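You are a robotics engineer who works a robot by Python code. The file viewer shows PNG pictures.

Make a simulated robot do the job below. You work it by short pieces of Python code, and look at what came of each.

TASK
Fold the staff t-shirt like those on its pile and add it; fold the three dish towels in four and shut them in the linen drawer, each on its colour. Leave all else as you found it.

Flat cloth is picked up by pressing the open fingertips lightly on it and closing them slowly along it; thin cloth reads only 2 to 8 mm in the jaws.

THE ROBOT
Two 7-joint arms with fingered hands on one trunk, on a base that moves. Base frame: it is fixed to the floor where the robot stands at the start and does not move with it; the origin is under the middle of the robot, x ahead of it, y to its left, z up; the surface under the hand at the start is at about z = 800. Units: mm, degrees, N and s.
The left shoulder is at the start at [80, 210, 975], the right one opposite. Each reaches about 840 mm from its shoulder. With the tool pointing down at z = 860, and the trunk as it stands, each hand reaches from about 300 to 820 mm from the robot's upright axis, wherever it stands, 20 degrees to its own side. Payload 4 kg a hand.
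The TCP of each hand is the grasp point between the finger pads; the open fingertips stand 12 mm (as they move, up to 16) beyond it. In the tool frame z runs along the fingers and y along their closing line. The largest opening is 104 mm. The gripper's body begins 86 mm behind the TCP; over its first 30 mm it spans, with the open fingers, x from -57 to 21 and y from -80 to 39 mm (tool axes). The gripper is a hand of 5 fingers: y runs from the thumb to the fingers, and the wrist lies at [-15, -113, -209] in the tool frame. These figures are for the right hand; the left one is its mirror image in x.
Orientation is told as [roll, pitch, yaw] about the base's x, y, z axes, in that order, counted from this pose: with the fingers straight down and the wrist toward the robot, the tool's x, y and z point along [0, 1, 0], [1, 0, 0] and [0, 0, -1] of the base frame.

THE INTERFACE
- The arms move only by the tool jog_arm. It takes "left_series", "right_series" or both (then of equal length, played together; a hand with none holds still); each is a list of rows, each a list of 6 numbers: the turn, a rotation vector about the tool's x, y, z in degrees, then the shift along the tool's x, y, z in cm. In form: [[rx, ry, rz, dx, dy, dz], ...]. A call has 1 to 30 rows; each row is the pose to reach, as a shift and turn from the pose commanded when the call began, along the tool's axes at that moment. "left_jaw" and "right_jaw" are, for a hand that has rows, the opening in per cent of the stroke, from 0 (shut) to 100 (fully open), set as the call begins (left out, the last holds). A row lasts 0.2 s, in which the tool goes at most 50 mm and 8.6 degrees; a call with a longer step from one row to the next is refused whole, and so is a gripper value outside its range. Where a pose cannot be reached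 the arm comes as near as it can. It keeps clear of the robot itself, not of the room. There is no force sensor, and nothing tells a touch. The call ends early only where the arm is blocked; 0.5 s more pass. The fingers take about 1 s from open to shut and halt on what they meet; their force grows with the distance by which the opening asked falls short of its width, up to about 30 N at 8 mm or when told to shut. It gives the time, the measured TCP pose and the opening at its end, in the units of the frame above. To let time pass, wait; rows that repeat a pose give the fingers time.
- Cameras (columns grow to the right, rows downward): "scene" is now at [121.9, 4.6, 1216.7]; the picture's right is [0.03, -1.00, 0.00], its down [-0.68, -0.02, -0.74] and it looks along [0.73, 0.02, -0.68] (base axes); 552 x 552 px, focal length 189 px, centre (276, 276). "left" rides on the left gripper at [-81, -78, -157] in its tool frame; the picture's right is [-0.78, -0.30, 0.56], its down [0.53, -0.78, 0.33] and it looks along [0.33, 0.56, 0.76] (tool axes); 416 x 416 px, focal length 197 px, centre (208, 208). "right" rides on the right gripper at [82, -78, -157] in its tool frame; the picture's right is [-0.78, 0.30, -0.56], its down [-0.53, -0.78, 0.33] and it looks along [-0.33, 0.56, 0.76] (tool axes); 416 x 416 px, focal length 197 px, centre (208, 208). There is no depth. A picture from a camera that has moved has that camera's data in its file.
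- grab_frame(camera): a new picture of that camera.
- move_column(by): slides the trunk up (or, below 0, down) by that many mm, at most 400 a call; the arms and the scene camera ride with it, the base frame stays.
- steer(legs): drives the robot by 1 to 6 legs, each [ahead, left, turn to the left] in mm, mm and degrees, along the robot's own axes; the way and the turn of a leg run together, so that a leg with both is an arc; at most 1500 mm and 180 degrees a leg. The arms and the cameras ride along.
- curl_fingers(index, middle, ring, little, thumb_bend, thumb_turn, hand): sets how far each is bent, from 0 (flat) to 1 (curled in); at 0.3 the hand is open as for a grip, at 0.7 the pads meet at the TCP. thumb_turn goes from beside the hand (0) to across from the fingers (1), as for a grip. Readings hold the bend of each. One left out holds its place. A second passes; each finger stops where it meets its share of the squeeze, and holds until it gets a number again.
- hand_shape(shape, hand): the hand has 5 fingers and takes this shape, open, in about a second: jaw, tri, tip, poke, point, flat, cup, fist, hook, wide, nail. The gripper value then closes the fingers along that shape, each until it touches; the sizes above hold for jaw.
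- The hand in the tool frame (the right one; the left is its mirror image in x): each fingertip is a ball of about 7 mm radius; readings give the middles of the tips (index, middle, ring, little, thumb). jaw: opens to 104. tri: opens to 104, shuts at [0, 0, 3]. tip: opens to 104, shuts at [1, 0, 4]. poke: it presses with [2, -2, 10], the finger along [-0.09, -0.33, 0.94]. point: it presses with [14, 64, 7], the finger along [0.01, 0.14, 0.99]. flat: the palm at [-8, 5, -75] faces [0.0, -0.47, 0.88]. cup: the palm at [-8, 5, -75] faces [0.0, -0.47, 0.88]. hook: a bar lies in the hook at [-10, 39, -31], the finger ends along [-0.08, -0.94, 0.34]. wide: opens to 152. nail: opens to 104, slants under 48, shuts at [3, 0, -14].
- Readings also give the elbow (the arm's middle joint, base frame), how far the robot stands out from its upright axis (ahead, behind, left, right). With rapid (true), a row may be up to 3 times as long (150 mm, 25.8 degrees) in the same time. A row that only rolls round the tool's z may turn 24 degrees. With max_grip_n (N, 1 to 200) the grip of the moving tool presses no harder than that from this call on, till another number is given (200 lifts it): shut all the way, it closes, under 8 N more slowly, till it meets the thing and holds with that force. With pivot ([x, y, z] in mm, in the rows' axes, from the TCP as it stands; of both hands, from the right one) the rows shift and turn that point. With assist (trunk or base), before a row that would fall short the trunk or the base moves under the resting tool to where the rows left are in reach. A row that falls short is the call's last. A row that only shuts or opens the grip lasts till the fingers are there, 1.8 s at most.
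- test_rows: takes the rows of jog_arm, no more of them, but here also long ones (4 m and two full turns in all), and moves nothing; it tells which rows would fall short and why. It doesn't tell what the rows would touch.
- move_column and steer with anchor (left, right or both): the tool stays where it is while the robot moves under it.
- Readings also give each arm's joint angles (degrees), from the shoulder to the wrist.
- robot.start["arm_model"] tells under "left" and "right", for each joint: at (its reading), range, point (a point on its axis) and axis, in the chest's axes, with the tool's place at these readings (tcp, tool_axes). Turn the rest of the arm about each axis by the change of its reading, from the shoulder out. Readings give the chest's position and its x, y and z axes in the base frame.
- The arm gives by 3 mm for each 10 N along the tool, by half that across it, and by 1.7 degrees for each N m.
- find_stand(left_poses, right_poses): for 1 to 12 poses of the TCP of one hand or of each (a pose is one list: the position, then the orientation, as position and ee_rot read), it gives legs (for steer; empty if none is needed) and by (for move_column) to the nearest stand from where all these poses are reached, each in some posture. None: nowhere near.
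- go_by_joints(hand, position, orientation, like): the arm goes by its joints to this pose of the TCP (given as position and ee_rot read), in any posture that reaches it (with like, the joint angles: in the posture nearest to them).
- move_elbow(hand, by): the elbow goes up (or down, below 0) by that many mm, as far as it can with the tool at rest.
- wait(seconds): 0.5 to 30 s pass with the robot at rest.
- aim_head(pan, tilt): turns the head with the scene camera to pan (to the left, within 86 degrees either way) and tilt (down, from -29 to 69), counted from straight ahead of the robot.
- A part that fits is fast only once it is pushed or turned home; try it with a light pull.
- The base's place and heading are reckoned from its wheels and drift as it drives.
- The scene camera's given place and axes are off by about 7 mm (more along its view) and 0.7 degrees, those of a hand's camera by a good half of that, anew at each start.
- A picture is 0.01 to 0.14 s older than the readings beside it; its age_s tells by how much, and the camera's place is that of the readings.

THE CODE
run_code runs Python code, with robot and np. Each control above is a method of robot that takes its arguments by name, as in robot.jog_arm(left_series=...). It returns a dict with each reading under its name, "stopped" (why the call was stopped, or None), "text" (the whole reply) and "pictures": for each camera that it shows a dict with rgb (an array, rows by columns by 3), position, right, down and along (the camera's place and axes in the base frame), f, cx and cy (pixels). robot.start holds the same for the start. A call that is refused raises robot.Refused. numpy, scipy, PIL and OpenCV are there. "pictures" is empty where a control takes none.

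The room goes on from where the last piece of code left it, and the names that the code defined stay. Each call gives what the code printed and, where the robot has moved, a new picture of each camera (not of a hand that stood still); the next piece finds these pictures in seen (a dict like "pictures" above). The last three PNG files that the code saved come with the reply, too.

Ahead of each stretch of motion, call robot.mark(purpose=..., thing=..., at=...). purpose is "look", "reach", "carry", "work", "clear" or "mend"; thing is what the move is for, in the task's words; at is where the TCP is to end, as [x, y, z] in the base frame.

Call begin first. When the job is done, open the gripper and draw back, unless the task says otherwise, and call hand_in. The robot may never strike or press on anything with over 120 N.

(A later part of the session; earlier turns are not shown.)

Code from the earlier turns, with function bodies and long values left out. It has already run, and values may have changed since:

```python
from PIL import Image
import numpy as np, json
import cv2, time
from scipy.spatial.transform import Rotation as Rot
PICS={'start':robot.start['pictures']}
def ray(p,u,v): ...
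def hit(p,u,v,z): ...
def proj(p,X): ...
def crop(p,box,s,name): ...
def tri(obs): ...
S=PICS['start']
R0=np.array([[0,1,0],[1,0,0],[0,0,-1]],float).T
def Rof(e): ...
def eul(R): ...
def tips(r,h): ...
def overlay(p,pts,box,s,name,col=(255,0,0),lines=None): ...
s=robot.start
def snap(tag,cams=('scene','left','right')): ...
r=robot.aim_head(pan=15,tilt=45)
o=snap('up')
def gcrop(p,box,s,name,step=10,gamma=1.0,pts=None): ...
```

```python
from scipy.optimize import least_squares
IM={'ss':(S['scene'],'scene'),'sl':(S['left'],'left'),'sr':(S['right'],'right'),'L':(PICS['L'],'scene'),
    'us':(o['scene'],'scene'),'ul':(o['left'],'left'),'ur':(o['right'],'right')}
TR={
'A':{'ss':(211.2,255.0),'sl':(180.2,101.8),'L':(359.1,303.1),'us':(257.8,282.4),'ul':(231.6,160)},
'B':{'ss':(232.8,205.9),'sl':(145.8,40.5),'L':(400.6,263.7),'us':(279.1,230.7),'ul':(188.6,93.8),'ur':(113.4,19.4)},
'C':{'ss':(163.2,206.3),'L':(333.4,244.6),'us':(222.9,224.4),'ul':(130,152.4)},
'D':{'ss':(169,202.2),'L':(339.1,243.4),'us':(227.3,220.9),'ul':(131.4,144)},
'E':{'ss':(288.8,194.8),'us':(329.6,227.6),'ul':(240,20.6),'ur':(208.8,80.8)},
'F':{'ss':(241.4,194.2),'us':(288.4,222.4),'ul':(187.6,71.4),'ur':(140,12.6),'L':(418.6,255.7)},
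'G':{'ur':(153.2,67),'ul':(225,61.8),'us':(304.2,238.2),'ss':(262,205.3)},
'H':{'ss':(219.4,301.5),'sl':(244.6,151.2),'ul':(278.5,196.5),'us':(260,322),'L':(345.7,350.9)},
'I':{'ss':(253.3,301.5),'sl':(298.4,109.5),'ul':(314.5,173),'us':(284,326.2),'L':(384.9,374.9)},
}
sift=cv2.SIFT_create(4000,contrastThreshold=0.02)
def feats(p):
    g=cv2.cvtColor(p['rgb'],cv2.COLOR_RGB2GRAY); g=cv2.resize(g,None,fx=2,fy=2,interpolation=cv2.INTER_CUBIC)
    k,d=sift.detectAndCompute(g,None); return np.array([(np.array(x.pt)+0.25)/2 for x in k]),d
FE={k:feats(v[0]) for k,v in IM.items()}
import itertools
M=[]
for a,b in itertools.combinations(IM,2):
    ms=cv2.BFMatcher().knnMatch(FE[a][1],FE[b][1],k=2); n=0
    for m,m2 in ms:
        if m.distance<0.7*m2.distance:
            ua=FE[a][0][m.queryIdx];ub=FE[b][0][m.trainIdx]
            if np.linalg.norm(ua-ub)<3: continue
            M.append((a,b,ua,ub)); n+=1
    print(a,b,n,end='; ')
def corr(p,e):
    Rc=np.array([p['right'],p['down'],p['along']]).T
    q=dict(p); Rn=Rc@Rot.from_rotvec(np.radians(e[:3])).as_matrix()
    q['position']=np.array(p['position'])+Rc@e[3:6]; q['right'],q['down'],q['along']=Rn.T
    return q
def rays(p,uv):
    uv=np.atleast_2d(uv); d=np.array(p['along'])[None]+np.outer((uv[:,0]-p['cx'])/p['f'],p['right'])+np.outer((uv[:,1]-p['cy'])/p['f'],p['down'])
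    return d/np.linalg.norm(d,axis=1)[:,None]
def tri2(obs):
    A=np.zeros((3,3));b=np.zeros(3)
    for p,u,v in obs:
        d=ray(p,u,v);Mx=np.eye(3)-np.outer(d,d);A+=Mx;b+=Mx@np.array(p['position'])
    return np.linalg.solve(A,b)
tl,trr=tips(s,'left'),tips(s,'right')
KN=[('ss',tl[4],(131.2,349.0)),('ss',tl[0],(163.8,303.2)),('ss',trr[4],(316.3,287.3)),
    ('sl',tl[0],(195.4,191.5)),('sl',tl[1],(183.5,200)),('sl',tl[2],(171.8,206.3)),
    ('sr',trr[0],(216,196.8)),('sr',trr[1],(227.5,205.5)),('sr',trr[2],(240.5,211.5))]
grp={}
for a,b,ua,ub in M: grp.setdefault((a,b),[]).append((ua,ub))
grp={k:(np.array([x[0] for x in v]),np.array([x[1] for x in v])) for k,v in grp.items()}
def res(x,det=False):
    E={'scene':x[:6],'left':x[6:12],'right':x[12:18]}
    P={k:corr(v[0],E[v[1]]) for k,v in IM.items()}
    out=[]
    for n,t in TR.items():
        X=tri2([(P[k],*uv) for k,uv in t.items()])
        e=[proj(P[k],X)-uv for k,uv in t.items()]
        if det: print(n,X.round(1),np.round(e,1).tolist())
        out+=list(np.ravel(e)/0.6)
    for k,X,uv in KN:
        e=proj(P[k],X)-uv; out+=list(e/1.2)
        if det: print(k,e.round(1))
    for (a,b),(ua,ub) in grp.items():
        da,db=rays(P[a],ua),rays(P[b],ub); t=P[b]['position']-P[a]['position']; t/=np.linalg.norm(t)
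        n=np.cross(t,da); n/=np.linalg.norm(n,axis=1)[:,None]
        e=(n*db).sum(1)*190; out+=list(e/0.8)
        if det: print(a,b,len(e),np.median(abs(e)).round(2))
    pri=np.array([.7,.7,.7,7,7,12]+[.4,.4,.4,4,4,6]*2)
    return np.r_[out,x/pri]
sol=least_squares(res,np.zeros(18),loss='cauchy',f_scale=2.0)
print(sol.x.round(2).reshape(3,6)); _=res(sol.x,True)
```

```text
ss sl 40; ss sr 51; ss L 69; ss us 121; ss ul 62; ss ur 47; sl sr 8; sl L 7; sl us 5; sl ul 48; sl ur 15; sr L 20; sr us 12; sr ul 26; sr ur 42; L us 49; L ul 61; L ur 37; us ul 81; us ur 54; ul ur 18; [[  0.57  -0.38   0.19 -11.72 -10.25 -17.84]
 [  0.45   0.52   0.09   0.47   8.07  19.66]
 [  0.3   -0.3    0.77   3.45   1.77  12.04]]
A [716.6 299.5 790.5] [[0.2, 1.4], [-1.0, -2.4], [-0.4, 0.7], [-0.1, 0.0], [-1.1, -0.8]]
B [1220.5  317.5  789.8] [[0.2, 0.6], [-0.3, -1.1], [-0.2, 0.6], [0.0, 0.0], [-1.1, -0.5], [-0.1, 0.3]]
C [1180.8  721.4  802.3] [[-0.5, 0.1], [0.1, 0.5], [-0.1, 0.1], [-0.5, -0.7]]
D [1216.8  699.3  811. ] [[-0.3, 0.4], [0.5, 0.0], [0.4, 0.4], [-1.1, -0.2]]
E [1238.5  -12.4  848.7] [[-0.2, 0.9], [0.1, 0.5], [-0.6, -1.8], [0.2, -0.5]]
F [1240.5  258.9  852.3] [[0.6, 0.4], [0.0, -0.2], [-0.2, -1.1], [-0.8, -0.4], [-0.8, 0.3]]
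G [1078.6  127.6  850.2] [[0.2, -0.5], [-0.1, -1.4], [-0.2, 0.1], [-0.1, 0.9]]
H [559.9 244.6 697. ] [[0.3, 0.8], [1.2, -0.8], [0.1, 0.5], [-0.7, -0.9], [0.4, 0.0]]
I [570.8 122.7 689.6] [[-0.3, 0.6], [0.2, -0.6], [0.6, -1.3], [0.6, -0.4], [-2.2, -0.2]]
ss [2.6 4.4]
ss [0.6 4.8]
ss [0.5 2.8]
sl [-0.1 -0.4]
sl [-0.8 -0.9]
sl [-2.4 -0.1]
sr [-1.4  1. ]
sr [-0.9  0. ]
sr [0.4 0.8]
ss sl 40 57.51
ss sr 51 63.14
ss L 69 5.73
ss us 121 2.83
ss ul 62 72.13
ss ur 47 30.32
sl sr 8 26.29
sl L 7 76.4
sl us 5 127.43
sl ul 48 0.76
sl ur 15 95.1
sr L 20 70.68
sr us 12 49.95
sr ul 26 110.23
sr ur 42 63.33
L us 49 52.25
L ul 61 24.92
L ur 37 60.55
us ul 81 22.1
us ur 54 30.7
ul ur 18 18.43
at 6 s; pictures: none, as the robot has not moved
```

```python
def matches(fa,fb):
    bf=cv2.BFMatcher()
    ms=bf.knnMatch(fa[1],fb[1],k=2); back=bf.match(fb[1],fa[1]); out=[]
    for m,m2 in ms:
        if m.distance<0.8*m2.distance and back[m.trainIdx].trainIdx==m.queryIdx:
            out.append((fa[0][m.queryIdx],fb[0][m.trainIdx]))
    return np.array([x[0] for x in out]),np.array([x[1] for x in out])
def epi(pa,pb,ua,ub):
    da,db=rays(pa,ua),rays(pb,ub); t=np.array(pb['position'])-pa['position']; t/=np.linalg.norm(t)
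    n=np.cross(t,da); n/=np.linalg.norm(n,axis=1)[:,None]
    return (n*db).sum(1)*190,np.degrees(np.arccos((da*db).sum(1).clip(-1,1)))
grp={}
for a,b in itertools.combinations(IM,2):
    ua,ub=matches(FE[a],FE[b])
    e,ang=epi(IM[a][0],IM[b][0],ua,ub)
    k=(abs(e)<7)&(ang<25)&(np.linalg.norm(ua-ub,axis=1)>3)
    if k.sum()>=4: grp[(a,b)]=(ua[k],ub[k])
    print(a,b,len(ua),k.sum(),end='; ')
print()
def und(p,uv,k):
    c=np.array([p['cx'],p['cy']]); x=(np.array(uv,float)-c)/p['f']; r2=(x**2).sum(-1,keepdims=True)
    return c+p['f']*x*(1+k[0]+k[1]*r2)
def res(x,det=False,dist=True):
    E={'scene':x[:6],'left':x[6:12],'right':x[12:18]}
    K={'scene':x[18:20],'left':x[20:22],'right':x[22:24]}
    P={k:corr(v[0],E[v[1]]) for k,v in IM.items()}
    U=lambda k,uv:und(IM[k][0],uv,K[IM[k][1]])
    out=[]
    for n,t in TR.items():
        X=tri2([(P[k],*U(k,uv)) for k,uv in t.items()])
        e=[proj(P[k],X)-U(k,uv) for k,uv in t.items()]
        if det: print(n,X.round(1),np.round(e,1).tolist())
        out+=list(np.ravel(e)/0.6)
    for k,X,uv in KN:
        e=proj(P[k],X)-U(k,uv); out+=list(e/1.2)
        if det: print(k,e.round(1),end=' ')
    for (a,b),(ua,ub) in grp.items():
        e,_=epi(P[a],P[b],U(a,ua),U(b,ub)); out+=list(e/0.6)
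        if det: print(a,b,len(e),np.median(abs(e)).round(2),end='; ')
    pri=np.array([.7,.7,.7,7,7,12]+[.4,.4,.4,4,4,6]*2+([0.03,0.05]*3 if dist else [1e-5]*6))
    return np.r_[out,x/pri]
for dist in (False,True):
    sol=least_squares(res,np.zeros(24),loss='cauchy',f_scale=2.0,kwargs=dict(dist=dist),x_scale=np.array([1,1,1,10,10,10]*3+[.01]*6))
    print('\ncost',sol.cost,sol.x[:18].round(2).reshape(3,6),sol.x[18:].round(4)); _=res(sol.x,True)
```

```text
ss sl 83 5; ss sr 123 15; ss L 172 71; ss us 234 124; ss ul 112 26; ss ur 132 35; sl sr 28 0; sl L 31 9; sl us 24 3; sl ul 134 54; sl ur 44 2; sr L 66 3; sr us 53 5; sr ul 56 3; sr ur 277 30; L us 158 37; L ul 126 42; L ur 98 2; us ul 120 39; us ur 139 30; ul ur 56 10; 

cost 590.1666604537788 [[ 6.400e-01 -9.300e-01 -1.000e-01 -6.180e+00 -2.810e+00 -1.517e+01]
 [-4.700e-01  4.500e-01 -1.000e-02  2.750e+00  4.630e+00 -4.300e+00]
 [ 2.200e-01 -3.200e-01 -1.400e-01  1.810e+00  2.580e+00  3.720e+00]] [-0. -0.  0.  0. -0. -0.]
A [697.2 294.2 801.5] [[-0.1, 0.1], [0.1, -0.4], [-0.1, 0.1], [0.0, 0.1], [-0.3, -0.1]]
B [1190.1  317.3  799.1] [[0.1, -0.2], [-0.1, -0.1], [0.2, 0.1], [0.2, 0.2], [-0.4, 0.3], [-0.2, -0.1]]
C [1180.3  733.1  795.9] [[-0.4, -0.1], [-0.1, 0.2], [-0.0, -0.3], [0.5, -0.2]]
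D [1214.9  709.9  805.5] [[-0.2, 0.2], [0.3, -0.3], [0.4, 0.1], [-0.1, 0.5]]
E [1207.8   -5.1  858.4] [[-0.2, -0.2], [0.2, 0.5], [-0.7, -0.2], [0.1, 0.2]]
F [1216.9  261.8  856.8] [[0.5, -0.2], [0.1, -0.2], [0.3, 0.5], [-0.4, -0.3], [-0.3, -0.1]]
G [1054.6  130.   858.3] [[0.2, 0.2], [0.1, 0.3], [0.0, 0.1], [-0.1, -0.3]]
H [543.6 238.6 710.3] [[0.0, -0.2], [1.4, 0.4], [0.1, 0.3], [-0.5, -0.6], [0.5, 0.2]]
I [550.2 119.4 709.9] [[-0.6, -0.4], [-0.0, 0.3], [0.4, -0.9], [0.7, 0.1], [-1.5, 0.2]]
ss [1.3 0.2] ss [-0.   1.5] ss [0.7 1. ] sl [-0.6  1.3] sl [-0.  -0.1] sl [-0.3 -0.1] sr [0.2 0.6] sr [-0.  -0.5] sr [0.7 0.2] ss sl 5 0.04; ss sr 15 1.08; ss L 71 0.35; ss us 124 0.26; ss ul 26 0.29; ss ur 35 0.35; sl L 9 0.65; sl ul 54 0.44; sr us 5 1.72; sr ur 30 0.3; L us 37 0.33; L ul 42 0.26; us ul 39 0.37; us ur 30 0.2; ul ur 10 0.2; 
cost 587.3197110093133 [[  0.56  -0.98  -0.12  -5.64  -3.51 -15.71]
 [ -0.53   0.47  -0.03   2.78   4.4   -5.1 ]
 [  0.25  -0.39  -0.19   2.03   2.75   2.82]] [ 0.0011 -0.0031  0.0004 -0.0017 -0.0013 -0.0017]
A [695.9 293.8 802.2] [[-0.0, 0.1], [0.1, -0.4], [-0.2, 0.1], [0.1, 0.1], [-0.2, -0.1]]
B [1189.5  317.7  798.6] [[0.2, -0.1], [-0.1, -0.2], [0.2, 0.1], [0.2, 0.2], [-0.4, 0.4], [-0.2, -0.2]]
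C [1179.3  733.3  795.4] [[-0.4, -0.1], [-0.2, 0.2], [0.0, -0.3], [0.5, -0.1]]
D [1213.8  710.1  805.1] [[-0.2, 0.2], [0.2, -0.3], [0.5, 0.1], [-0.1, 0.5]]
E [1207.4   -4.6  857.9] [[-0.2, -0.1], [0.2, 0.5], [-0.7, -0.3], [0.1, 0.3]]
F [1216.1  262.2  856.5] [[0.5, -0.2], [0.1, -0.2], [0.3, 0.6], [-0.5, -0.3], [-0.3, -0.1]]
G [1053.4  130.3  858.4] [[0.2, 0.2], [0.1, 0.3], [0.0, 0.1], [-0.1, -0.2]]
H [542.2 238.2 711.5] [[0.1, -0.2], [1.5, 0.4], [0.1, 0.3], [-0.5, -0.7], [0.3, 0.2]]
I [549.1 119.3 710.8] [[-0.5, -0.5], [0.1, 0.2], [0.4, -0.8], [0.7, 0.0], [-1.6, 0.2]]
ss [1.4 0.1] ss [0.1 1.4] ss [0.6 0.9] sl [-0.7  1.4] sl [-0.1 -0.1] sl [-0.3 -0.1] sr [0.2 0.6] sr [-0.  -0.5] sr [0.7 0.2] ss sl 5 0.14; ss sr 15 1.08; ss L 71 0.35; ss us 124 0.26; ss ul 26 0.31; ss ur 35 0.33; sl L 9 0.63; sl ul 54 0.44; sr us 5 1.61; sr ur 30 0.3; L us 37 0.28; L ul 42 0.29; us ul 39 0.36; us ur 30 0.2; ul ur 10 0.21;
at 6 s; pictures: none, as the robot has not moved
```

```python
sol=least_squares(res,np.zeros(24),loss='cauchy',f_scale=2.0,kwargs=dict(dist=False),x_scale=np.array([1,1,1,10,10,10]*3+[.01]*6))
CAL={'scene':sol.x[:6],'left':sol.x[6:12],'right':sol.x[12:18]}
def C(p,c): return corr(p,CAL[c])
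def ortho(p,xr,yr,z,name=None,s=1.0,grid=50,gamma=1.0,pts=(),ret=False):
    # picture: up = +x, left = +y
    H=int((xr[1]-xr[0])*s);W=int((yr[1]-yr[0])*s)
    xs=xr[1]-(np.arange(H)+.5)/s; ys=yr[1]-(np.arange(W)+.5)/s
    X=np.stack([np.repeat(xs[:,None],W,1),np.repeat(ys[None],H,0),np.full((H,W),z)],-1)
    uv=proj(p,X).astype(np.float32)-0.5
    bad=((X-p['position'])@p['along'])<1; uv[bad]=-10
    a=cv2.remap(p['rgb'],uv[...,0],uv[...,1],cv2.INTER_CUBIC)
    a=(255*(a/255.)**gamma).astype(np.uint8)
    if ret: return a
    b=a.copy()
    for x in range(-(-int(xr[0])//grid)*grid,int(xr[1]),grid):
        v=int((xr[1]-x)*s); cv2.line(b,(0,v),(W,v),(255,255,255),1)
    for y in range(-(-int(yr[0])//grid)*grid,int(yr[1]),grid):
        u=int((yr[1]-y)*s); cv2.line(b,(u,0),(u,H),(255,255,255),1)
    a=cv2.addWeighted(a,.8,b,.2,0)
    for x in range(-(-int(xr[0])//grid)*grid,int(xr[1]),grid):
        v=int((xr[1]-x)*s); cv2.putText(a,str(x),(2,v+4),0,0.42,(255,255,0),1)
    for y in range(-(-int(yr[0])//grid)*grid,int(yr[1]),grid):
        u=int((yr[1]-y)*s); cv2.putText(a,str(y),(u-14,12),0,0.42,(255,255,0),1)
    for P in pts: cv2.circle(a,(int((yr[1]-P[1])*s),int((xr[1]-P[0])*s)),4,(255,0,0),-1)
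    if name: Image.fromarray(a).save(name)
    else: return a
ortho(C(o['scene'],'scene'),(450,1400),(-400,1600),800,'a.png',s=0.8,grid=100)
ortho(C(S['scene'],'scene'),(450,1400),(-400,1600),800,'b.png',s=0.8,grid=100)
ortho(C(o['right'],'right'),(800,1300),(-100,400),858,'c.png',s=2,gamma=0.6)
```

```text
at 6 s; pictures: a.png, b.png, c.png
```

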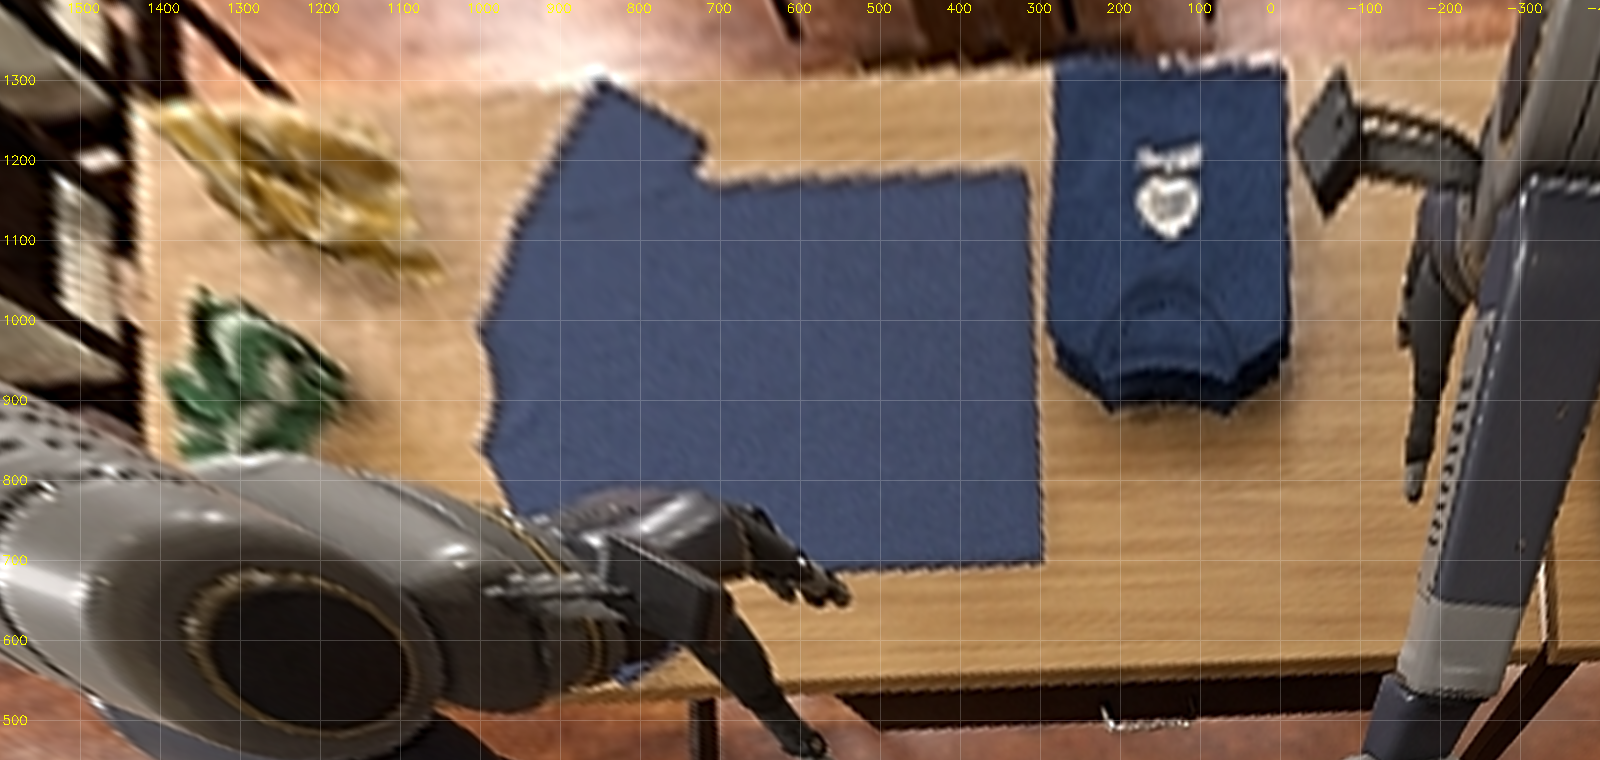

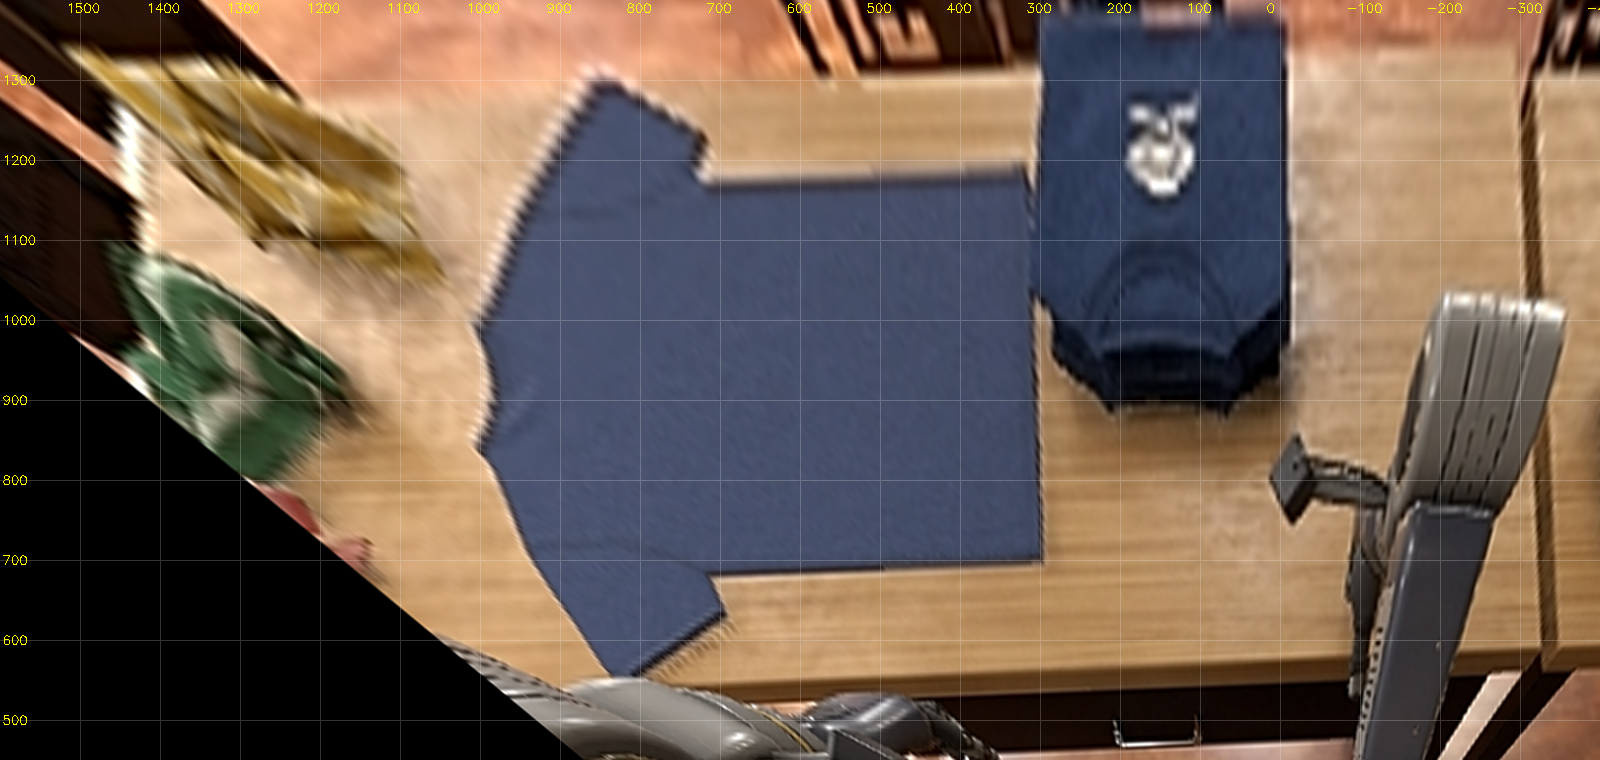

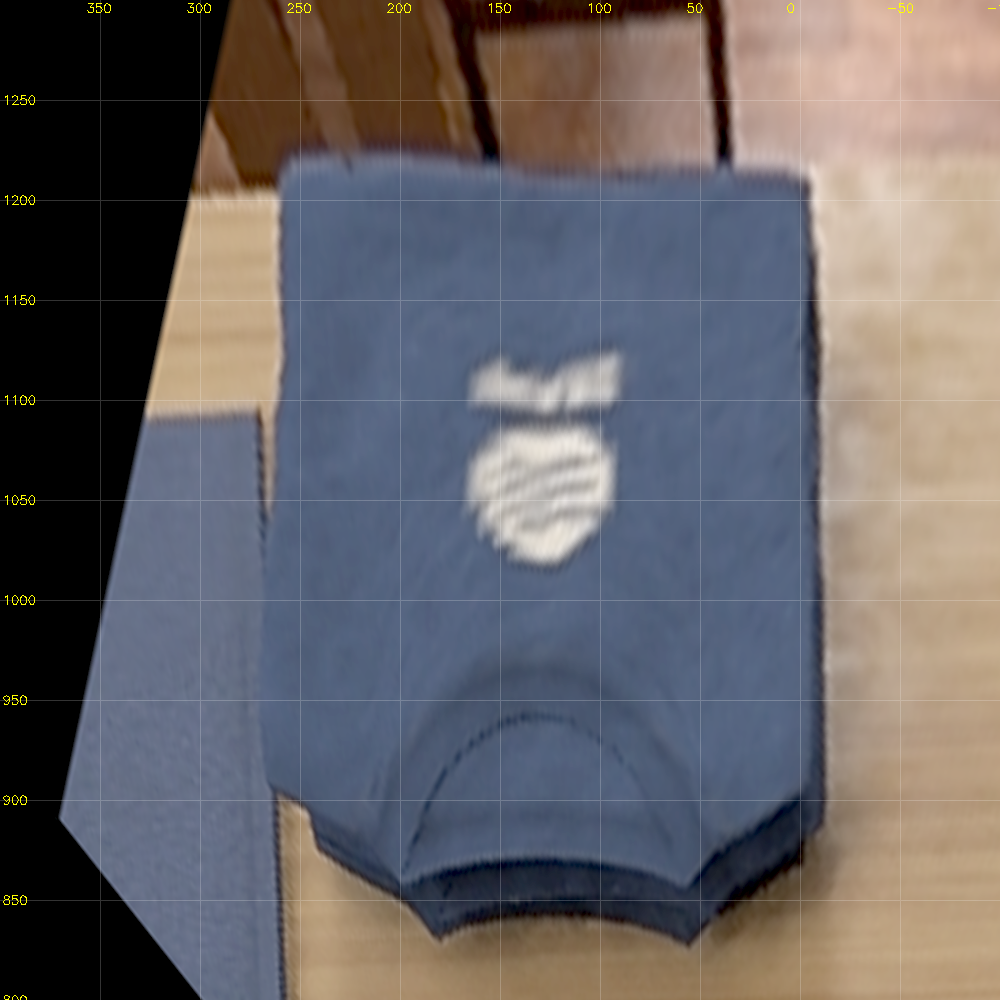

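```python
AM=robot.start['arm_model']
def rod(ax,t):
    K=np.array([[0,-ax[2],ax[1]],[ax[2],0,-ax[0]],[-ax[1],ax[0],0]]); return np.eye(3)+np.sin(t)*K+(1-np.cos(t))*K@K
MOD={h:dict(at=np.array(AM[h]['at']),rng=np.array(AM[h]['range']),pt=np.array(AM[h]['point']),ax=np.array([np.array(a)/np.linalg.norm(a) for a in AM[h]['axis']]),tcp=np.array(AM[h]['tcp']),R=np.array(AM[h]['tool_axes']).T) for h in('left','right')}
def fk(h,q):
    m=MOD[h];R=np.eye(3);t=np.zeros(3);P=[];A=[]
    for i in range(7):
        P.append(R@m['pt'][i]+t);A.append(R@m['ax'][i])
        Ri=rod(m['ax'][i],np.radians(q[i]-m['at'][i])); t=t+R@(m['pt'][i]-Ri@m['pt'][i]); R=R@Ri
    return R@m['tcp']+t,R@m['R'],np.array(P),np.array(A)
def ik(h,p,R,q0,it=60,marg=4):
    m=MOD[h];q=np.array(q0,float);lo=m['rng'][:,0]+marg;hi=m['rng'][:,1]-marg;lo[3]=12;mid=(lo+hi)/2
    for k in range(it):
        x,Rx,P,A=fk(h,q); e=np.r_[p-x,200*Rot.from_matrix(R@Rx.T).as_rotvec()]
        if np.linalg.norm(e)<0.5 and k>8: break
        J=np.vstack([np.cross(A,x-P).T,200*A.T])
        free=np.ones(7,bool)
        for _ in range(2):
            Jf=J*free; Ji=Jf.T@np.linalg.inv(Jf@Jf.T+100*np.eye(6)); dq=Ji@e
            if k<it-15: dq+=(np.eye(7)-Ji@Jf)@(-0.15*((q-mid)/((hi-lo)/2))**5*free)
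            dq=np.degrees(dq); bad=((q+dq<lo)&(q<=lo+1e-6))|((q+dq>hi)&(q>=hi-1e-6))
            if not bad.any(): break
            free&=~bad
        dq*=min(1,20/(abs(dq).max()+1e-9)); q=np.clip(q+dq,lo,hi)
    x,Rx,P,A=fk(h,q); e=np.r_[p-x,200*Rot.from_matrix(R@Rx.T).as_rotvec()]
    return q,np.linalg.norm(e),P
Q0={'right':np.array([-10,55,10,85,-10,-90,0.]),'left':np.array([-10,55,10,85,-10,-90,0.])}
print(fk('left',Q0['left'])[:2],fk('right',Q0['right'])[:2])
for sh in (1150,1225,1300):
  print('shoulder',sh)
  for y in (-400,-250,-100,50):
    row=[]
    for x in range(200,851,50):
        q,e,P=ik('right',np.array([x,y,810-sh]),Rof([0,0,0]),Q0['right'])
        row.append('%4d'%(P[3][2]+sh) if e<2 else '   .')
    print(y,' '.join(row))
print(tri2([(C(S['scene'],'scene'),258,435),(C(o['scene'],'scene'),273,427)]))
```

```text
(array([ 644.7284163 ,  174.78689299, -128.1955023 ]), array([[-0.05866188,  0.97585252,  0.21041989],
       [ 0.99789501,  0.0631617 , -0.01471843],
       [-0.0276522 ,  0.20911333, -0.97750333]])) (array([ 644.91466078, -176.88355142, -128.59228332]), array([[ 0.05885138,  0.97584833,  0.21039998],
       [ 0.997817  , -0.06383525,  0.01699657],
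       [ 0.03001728,  0.20894026, -0.97747486]]))
shoulder 1150
-400  859  852  849  850  854  862  874  890  912  942  985    .    .    .
-250    .  953  896  864  851  849  856  869  887  912  947 1002    .    .
-100  929  899  873  857  849  850  857  870  889  915  951 1010    .    .
50    .  849  850  852  857  865  878  896  919  953 1007    .    .    .
shoulder 1225
-400  966  945  932  925  924  929  938  953  974 1006 1059    .    .    .
-250 1100 1043  991  955  933  925  925  934  951  975 1012    .    .    .
-100 1029  994  965  943  929  924  926  936  952  978 1017    .    .    .
50  927  926  924  924  926  932  942  959  983 1020    .    .    .    .
shoulder 1300
-400 1059 1031 1013 1002  999 1001 1009 1024 1047 1086    .    .    .    .
-250 1154 1107 1066 1034 1012 1001  999 1006 1022 1048 1097    .    .    .
-100 1103 1070 1043 1022 1007 1000 1000 1008 1024 1052 1106    .    .    .
50 1005 1003 1000  999 1000 1004 1014 1031 1058 1111    .    .    .    .
[228.08653207  87.41092142 361.8733182 ]
at 6 s; pictures: none, as the robot has not moved
```

```python
from scipy.interpolate import PchipInterpolator, CubicSpline
from scipy.spatial.transform import Slerp, RotationSpline
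ST={}; CMD={}
def upd(r,sync=('left','right')):
    ST.update({k:v for k,v in r.items() if k not in('pictures','text')})
    for h in sync: CMD[h]=(np.array(r[h+'_position'],float),Rof(r[h+'_ee_rot']))
    if r.get('stopped'): print('STOPPED:',r['stopped'])
    return r
def show(hs=('left','right'),tip=False):
    for h in hs:
        print(h,'pos',ST[h+'_position'],'cmd',CMD[h][0].round(1).tolist(),'rot',ST[h+'_ee_rot'],'gap',ST[h+'_finger_gap'],'elb',ST[h+'_elbow'],'q',ST[h+'_joint angles'])
        if tip: print('   tips',ST[h+'_fingertips'],'low z',(tips(ST,h)[:,2]-7).round(1).tolist())
    print('t',ST['time_s'],'base',ST['robot x, y, heading'],'chest',ST['chest position'])
def asR(o): 
    o=np.array(o,float); return o if o.shape==(3,3) else Rof(o)
def torows(h,poses):
    p0,Rr=CMD[h]
    return [np.r_[np.degrees(Rot.from_matrix(Rr.T@R).as_rotvec()),Rr.T@(p-p0)/10].round(4).tolist() for p,R in poses]
def plan(keys,v=180,w=35,ease=True,start=None):
    K={h:[(start or CMD)[h]]+[(np.array(p,float),asR(o)) for p,o in ks] for h,ks in keys.items()}
    n=len(next(iter(K.values()))); vs=np.broadcast_to(v,n-1); T=[0]
    for i in range(1,n):
        dt=max(max(np.linalg.norm(k[i][0]-k[i-1][0])/vs[i-1],np.degrees(Rot.from_matrix(k[i][1]@k[i-1][1].T).magnitude())/w) for k in K.values())
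        T.append(T[-1]+max(dt,0.02))
    T=np.array(T); N=max(1,int(np.ceil(T[-1]/0.2)))
    while True:
        ws=np.ones(N)
        if ease and N>=4: ws[0]=.55; ws[-1]=.45
        ts=np.cumsum(ws)/ws.sum()*T[-1]; ts[-1]=T[-1]; out={}; ok=True
        for h,k in K.items():
            P=PchipInterpolator(T,np.array([x[0] for x in k]))(ts); Rs=Slerp(T,Rot.from_matrix(np.array([x[1] for x in k])))(ts).as_matrix()
            out[h]=list(zip(P,Rs)); pr=k[0]
            for p,R in out[h]:
                if np.linalg.norm(p-pr[0])>48.5 or np.degrees(Rot.from_matrix(R@pr[1].T).magnitude())>8.4: ok=False
                pr=(p,R)
        if ok: return out
        N+=1
def run(ps,lj=None,rj=None,**kw):
    N=len(next(iter(ps.values()))); nch=-(-N//30); sz=-(-N//nch)
    for i in range(0,N,sz):
        a={h+'_series':torows(h,p[i:i+sz]) for h,p in ps.items()}
        if lj is not None and i==0: a['left_jaw']=lj
        if rj is not None and i==0: a['right_jaw']=rj
        r=robot.jog_arm(**a,**kw); upd(r,sync=())
        for h,p in ps.items(): CMD[h]=p[i:i+sz][-1]
        extra=[l for l in r['text'].split('\n') if not any(l.startswith(k) for k in ('time_s','left_','right_','trunk travel','robot x','stands out','chest ','head pan'))]
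        if extra: print('NOTE',extra)
        far=[h for h in ps if np.linalg.norm(CMD[h][0]-ST[h+'_position'])>12]
        if r.get('stopped') or far:
            print('SHORT',far,[(CMD[h][0].round(),ST[h+'_position']) for h in ps]); upd(r,sync=tuple(ps)); raise RuntimeError('move fell short')
    return r
def keysof(L,R): return {h:k for h,k in (('left',L),('right',R)) if k is not None}
def go(L=None,R=None,v=180,w=35,lj=None,rj=None,ease=True,**kw):
    return run(plan(keysof(L,R),v,w,ease),lj,rj,**kw)
def test(L=None,R=None,v=240,w=42):
    ps=plan(keysof(L,R),v,w); N=len(next(iter(ps.values()))); idx=np.unique(np.linspace(0,N-1,min(N,30)).round().astype(int))
    r=robot.test_rows(**{h+'_series':torows(h,[p[i] for i in idx]) for h,p in ps.items()}); print(N,'rows:',r['text'])
def drive(x,y,hd,**kw):
    bx,by,bh=ST['robot x, y, heading']; c,s_=np.cos(np.radians(bh)),np.sin(np.radians(bh))
    d=np.array([c*(x-bx)+s_*(y-by),-s_*(x-bx)+c*(y-by)]); t=np.radians(hd-bh)
    if abs(t)>1e-4:
        V=np.array([[np.sin(t),-(1-np.cos(t))],[1-np.cos(t),np.sin(t)]])/t; d=np.linalg.solve(V,d)
    return upd(robot.steer(legs=[[float(d[0]),float(d[1]),float(hd-bh)]],**kw))
def snap(tag,cams=('scene','left','right')):
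    out={c:C(robot.grab_frame(camera=c)['pictures'][c],c) for c in cams}; out['r']=dict(ST); PICS[tag]=out; return out
upd(r)
robot.mark(purpose='reach',thing='staff t-shirt',at=[718,480,1066])
drive(133,555,2.2)
upd(robot.aim_head(pan=0,tilt=45)); show()
o=snap('s1')
ortho(o['scene'],(450,1400),(-100,1500),802,'a.png',s=1,grid=100)
```

```text
left pos [464.3, 880.0, 1120.0] cmd [464.3, 880.0, 1120.0] rot [-0.1, 0.3, 1.8] gap 103.3 elb [241.1, 1036.2, 1090.5] q [-101.7, -66.5, 142.4, 131.1, 77.1, -114.8, 29.9]
right pos [719.8, 486.3, 1066.3] cmd [719.8, 486.3, 1066.3] rot [-0.1, 0.1, 1.9] gap 103.0 elb [420.0, 484.2, 1037.2] q [-30.2, 55.7, 22.2, 88.4, -25.3, -101.5, -3.1]
t 11.6 base [132.4, 558.1, 2.1] chest [137.0, 559.7, 1225.7]
at 12 s; pictures: scene, right, left, a.png
```

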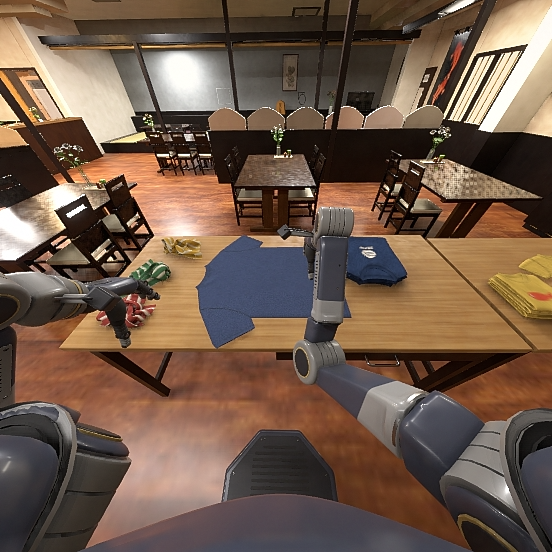

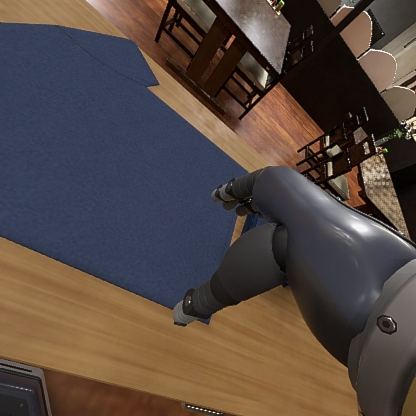

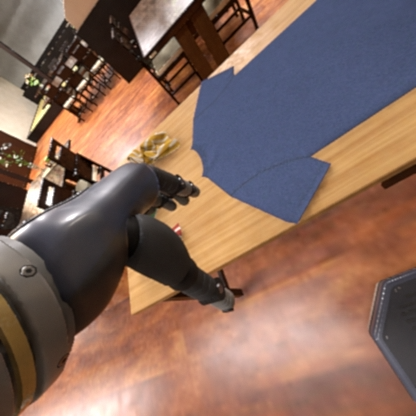

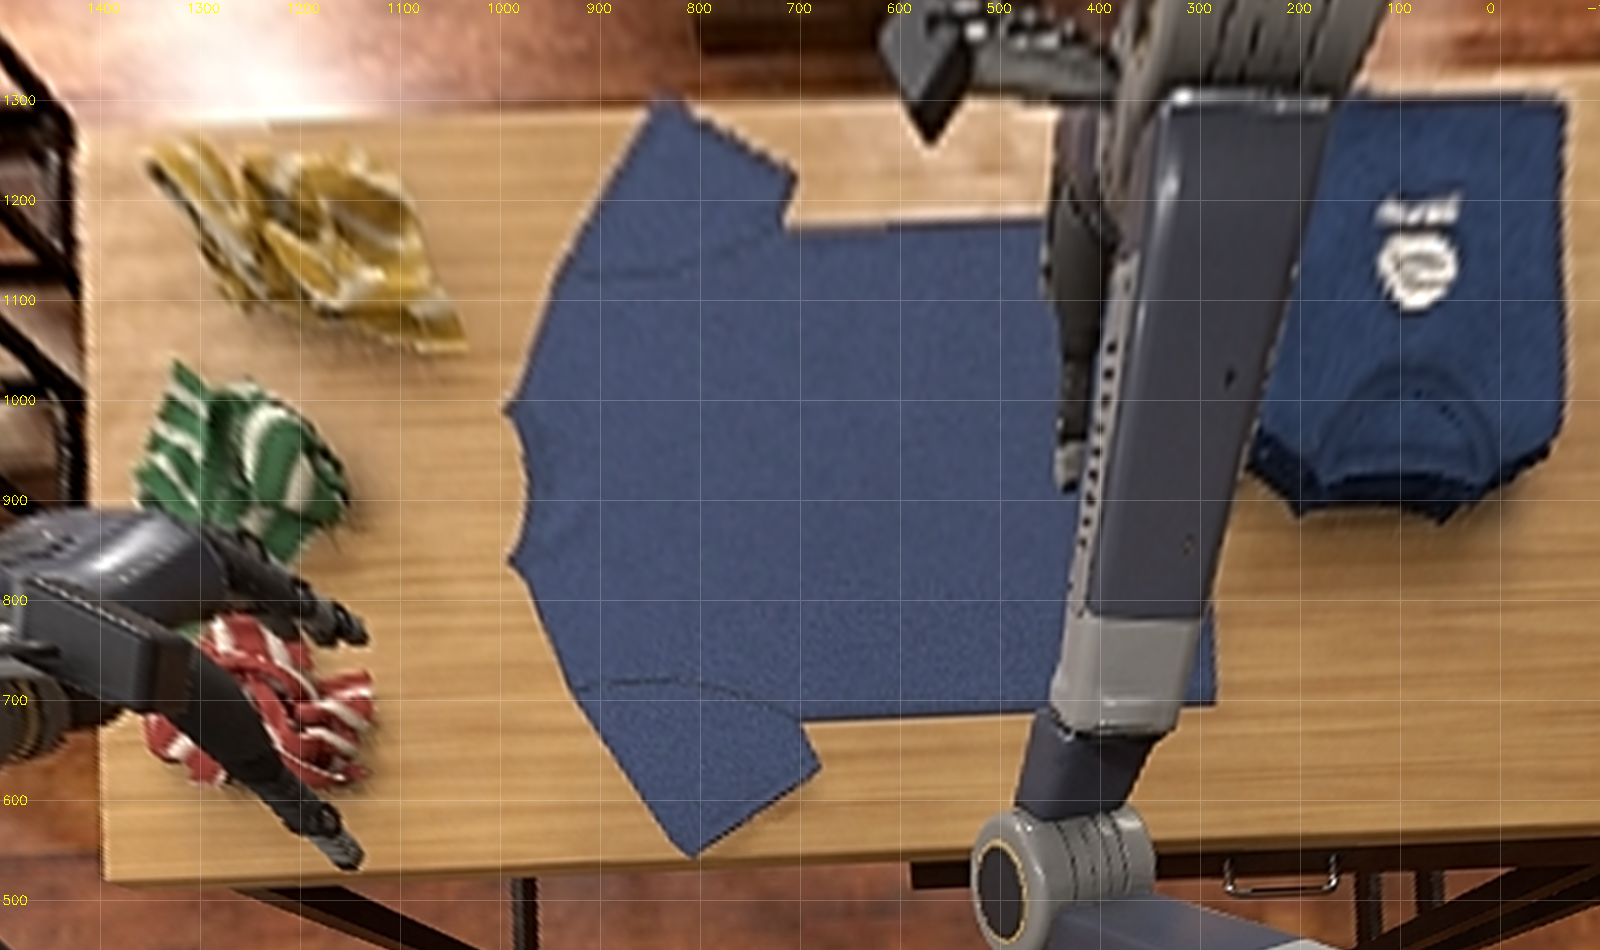

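```python
YW=2.2
Lk=[([560,815,900],[0,0,YW]),([580,803,836],[0,0,YW])]
Rk=[([720,340,900],[0,0,YW]),([724,321,836],[0,0,YW])]
test(Lk,Rk)
robot.mark(purpose='reach',thing='staff t-shirt, near sleeve and hem corner',at=[724,321,815])
go(Lk,Rk,v=[200,120],lj=45,rj=45); show(tip=True)
o=snap('s2')
def side(imgs,name):
    H=max(i.shape[0] for i in imgs); Image.fromarray(np.hstack([np.pad(i,((0,H-i.shape[0]),(0,4),(0,0))) for i in imgs])).save(name)
side([ortho(o['left'],(500,800),(650,950),803,s=2.5,gamma=.7),ortho(o['right'],(620,920),(200,500),803,s=2.5,gamma=.7)],'a.png')
```

```text
8 rows: every row is in reach
left fingertips at the last pose, as now bent (base frame): [[638.0, 798.0, 834.0], [638.0, 815.0, 833.0], [638.0, 832.0, 837.0], [635.0, 847.0, 856.0], [521.0, 800.0, 834.0]]
right fingertips at the last pose, as now bent (base frame): [[780.0, 328.0, 833.0], [782.0, 311.0, 832.0], [782.0, 294.0, 836.0], [781.0, 279.0, 855.0], [663.0, 318.0, 834.0]]
NOTE ["left joints allow a turn about the tool's z of: [60.0, -20.0]", "right joints allow a turn about the tool's z of: [130.0, -110.0]"]
left pos [580.7, 801.9, 837.2] cmd [580.0, 803.0, 836.0] rot [-0.4, 0.0, 2.3] gap 47.6 elb [201.6, 936.0, 972.0] q [-96.4, -32.7, 80.3, 109.1, 16.8, -67.3, 27.2]
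   tips [[-5.8, 29.8, 3.4], [10.8, 30.3, 2.4], [26.7, 30.9, -0.1], [43.6, 32.1, -12.3], [-0.7, -30.5, 3.5]] low z [826.8, 827.7, 830.1, 842.2, 826.7]
right pos [721.4, 320.2, 835.5] cmd [724.0, 321.0, 836.0] rot [-0.1, 0.1, 1.9] gap 47.0 elb [340.3, 401.6, 951.9] q [-15.0, 28.1, 35.0, 81.4, -3.1, -69.8, -21.5]
   tips [[6.9, 29.4, 3.8], [-10.7, 30.4, 3.1], [-27.3, 30.4, -0.3], [-43.2, 33.1, -11.8], [0.1, -30.5, 2.9]] low z [824.6, 825.4, 828.8, 840.3, 825.7]
t 14.7 base [132.4, 558.1, 2.1] chest [137.3, 558.5, 1224.7]
at 15 s; pictures: scene, right, left, a.png
```

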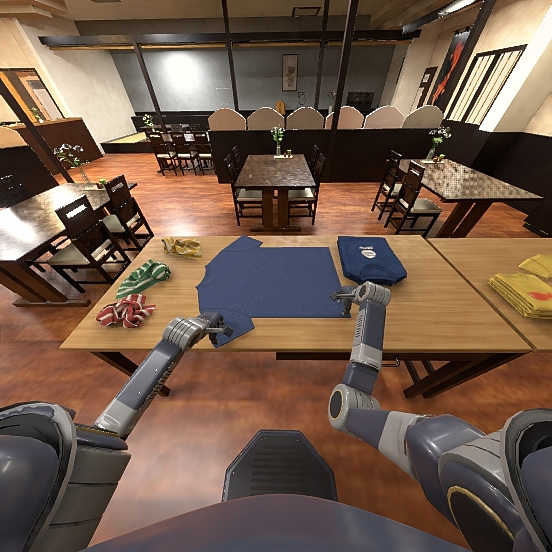

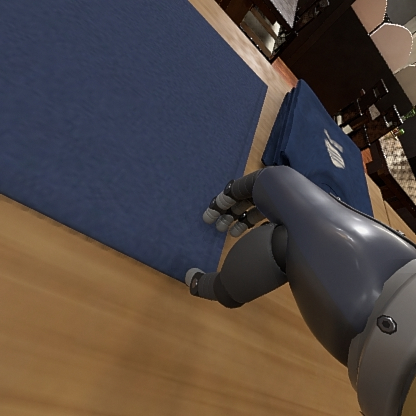

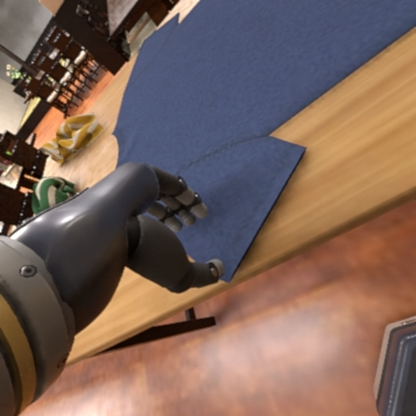

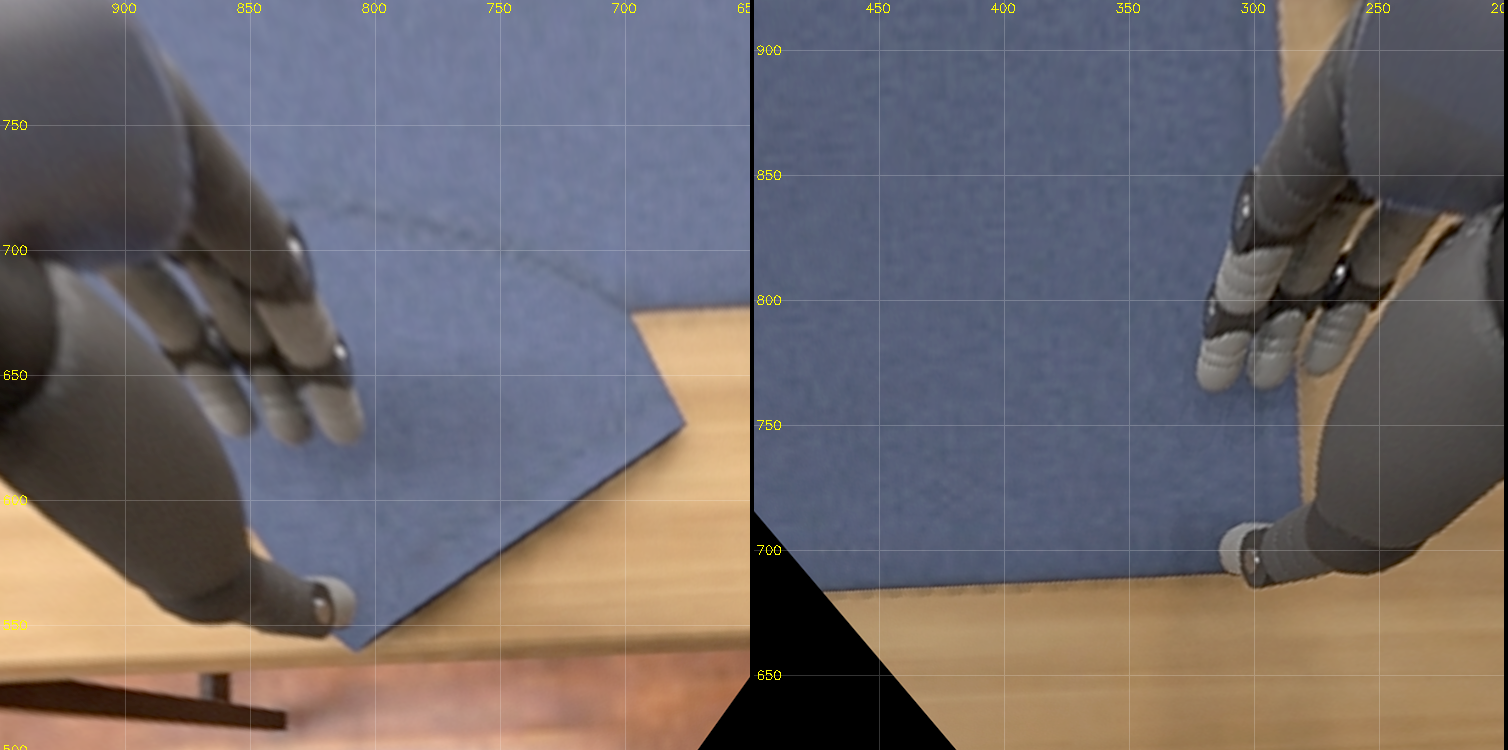

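```python
print(tri2([(PICS['s1']['left'],330.5,163.5),(o['left'],305.5,147.7)]), tri2([(PICS['s1']['left'],296.5,223),(o['left'],228.3,282.5)]))
go([([579,803,810],[0,0,YW])],[([727,320,810],[0,0,YW])],v=50); show(tip=True)
```

```text
[633.81495566 675.83112839 798.20753842] [540.95023355 809.6278258  801.46007009]
NOTE ["left joints allow a turn about the tool's z of: [60.0, -30.0]", "right joints allow a turn about the tool's z of: [130.0, -100.0]"]
left pos [579.4, 802.3, 813.5] cmd [579.0, 803.0, 810.0] rot [-0.3, -0.1, 2.4] gap 47.5 elb [192.4, 927.0, 972.1] q [-93.4, -31.1, 76.1, 106.0, 14.5, -62.8, 26.9]
   tips [[-5.8, 29.8, 3.4], [10.8, 30.3, 2.4], [26.7, 30.9, -0.1], [43.6, 32.1, -12.3], [-0.7, -30.5, 3.5]] low z [803.2, 804.1, 806.5, 818.6, 803.0]
right pos [726.1, 318.4, 813.1] cmd [727.0, 320.0, 810.0] rot [-0.2, -0.3, 2.3] gap 46.8 elb [338.8, 397.3, 950.6] q [-14.4, 27.1, 35.1, 77.7, -1.7, -65.1, -22.6]
   tips [[6.0, 29.7, 4.1], [-11.0, 29.1, 2.7], [-27.3, 30.4, -0.3], [-43.2, 33.1, -11.8], [0.1, -30.5, 2.9]] low z [802.1, 803.6, 806.7, 818.2, 803.0]
t 15.9 base [132.4, 558.1, 2.1] chest [136.7, 558.9, 1224.7]
at 16 s; pictures: scene, right, left
```

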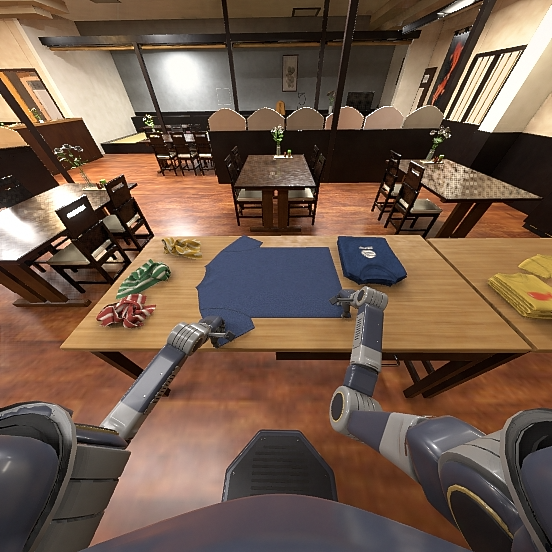

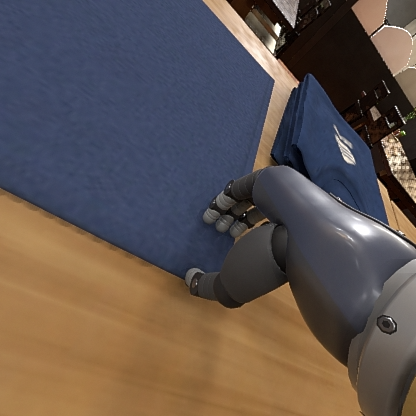

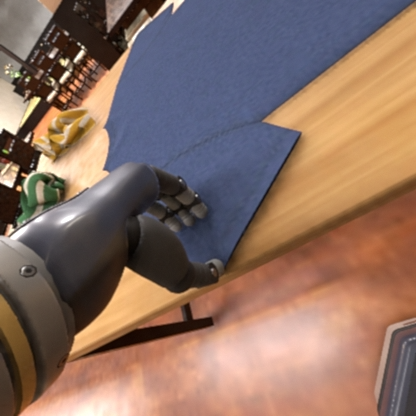

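```python
def hold(hs,n,lj=None,rj=None,dp=(0,0,0),**kw):
    return run({h:[(CMD[h][0]+np.array(dp)*(i+1)/n,CMD[h][1]) for i in range(n)] for h in hs},lj,rj,**kw)
robot.mark(purpose='work',thing='staff t-shirt, pinch near sleeve and hem corner',at=[727,320,811])
hold(('left','right'),8,lj=0,rj=0,dp=(0,0,0.5),max_grip_n=7.5); show(tip=True)
def handzoom(o,name='a.png',box=(130,150,330,330),s=4,gamma=.65):
    ims=[]
    for c in ('left','right'):
        if c in o:
            b=box if c=='left' else (416-box[2],box[1],416-box[0],box[3])
            im=Image.fromarray(o[c]['rgb']).crop(b); a=np.array(im.resize((int(im.width*s),int(im.height*s)),Image.BICUBIC)); ims.append((255*(a/255.)**gamma).astype(np.uint8))
    side(ims,name)
o=snap('s3'); handzoom(o)
```

```text
NOTE ["left joints allow a turn about the tool's z of: [60.0, -30.0]", "right joints allow a turn about the tool's z of: [130.0, -100.0]"]
left pos [580.3, 801.5, 814.8] cmd [579.0, 803.0, 810.5] rot [-0.4, -0.2, 2.3] gap 0.3 elb [194.7, 931.1, 969.9] q [-93.4, -31.1, 76.1, 106.3, 14.6, -63.1, 27.0]
   tips [[-5.7, 3.9, 5.4], [10.2, 3.1, 4.6], [28.4, -0.1, 1.4], [43.2, 1.7, -11.6], [0.2, -11.6, 3.2]] low z [802.5, 803.1, 806.2, 819.1, 804.6]
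right pos [726.9, 318.9, 814.6] cmd [727.0, 320.0, 810.5] rot [0.0, -0.4, 2.4] gap 0.0 elb [338.8, 397.3, 950.6] q [-14.3, 27.3, 35.0, 77.7, -1.8, -65.3, -22.6]
   tips [[5.7, 2.9, 4.0], [-10.7, 3.8, 5.3], [-27.1, -0.4, 0.9], [-43.1, 1.9, -12.3], [0.1, -12.4, 4.6]] low z [803.6, 802.3, 806.7, 819.9, 802.9]
t 18.0 base [132.4, 558.1, 2.1] chest [136.8, 558.8, 1224.6]
at 18 s; pictures: scene, right, left, a.png
```

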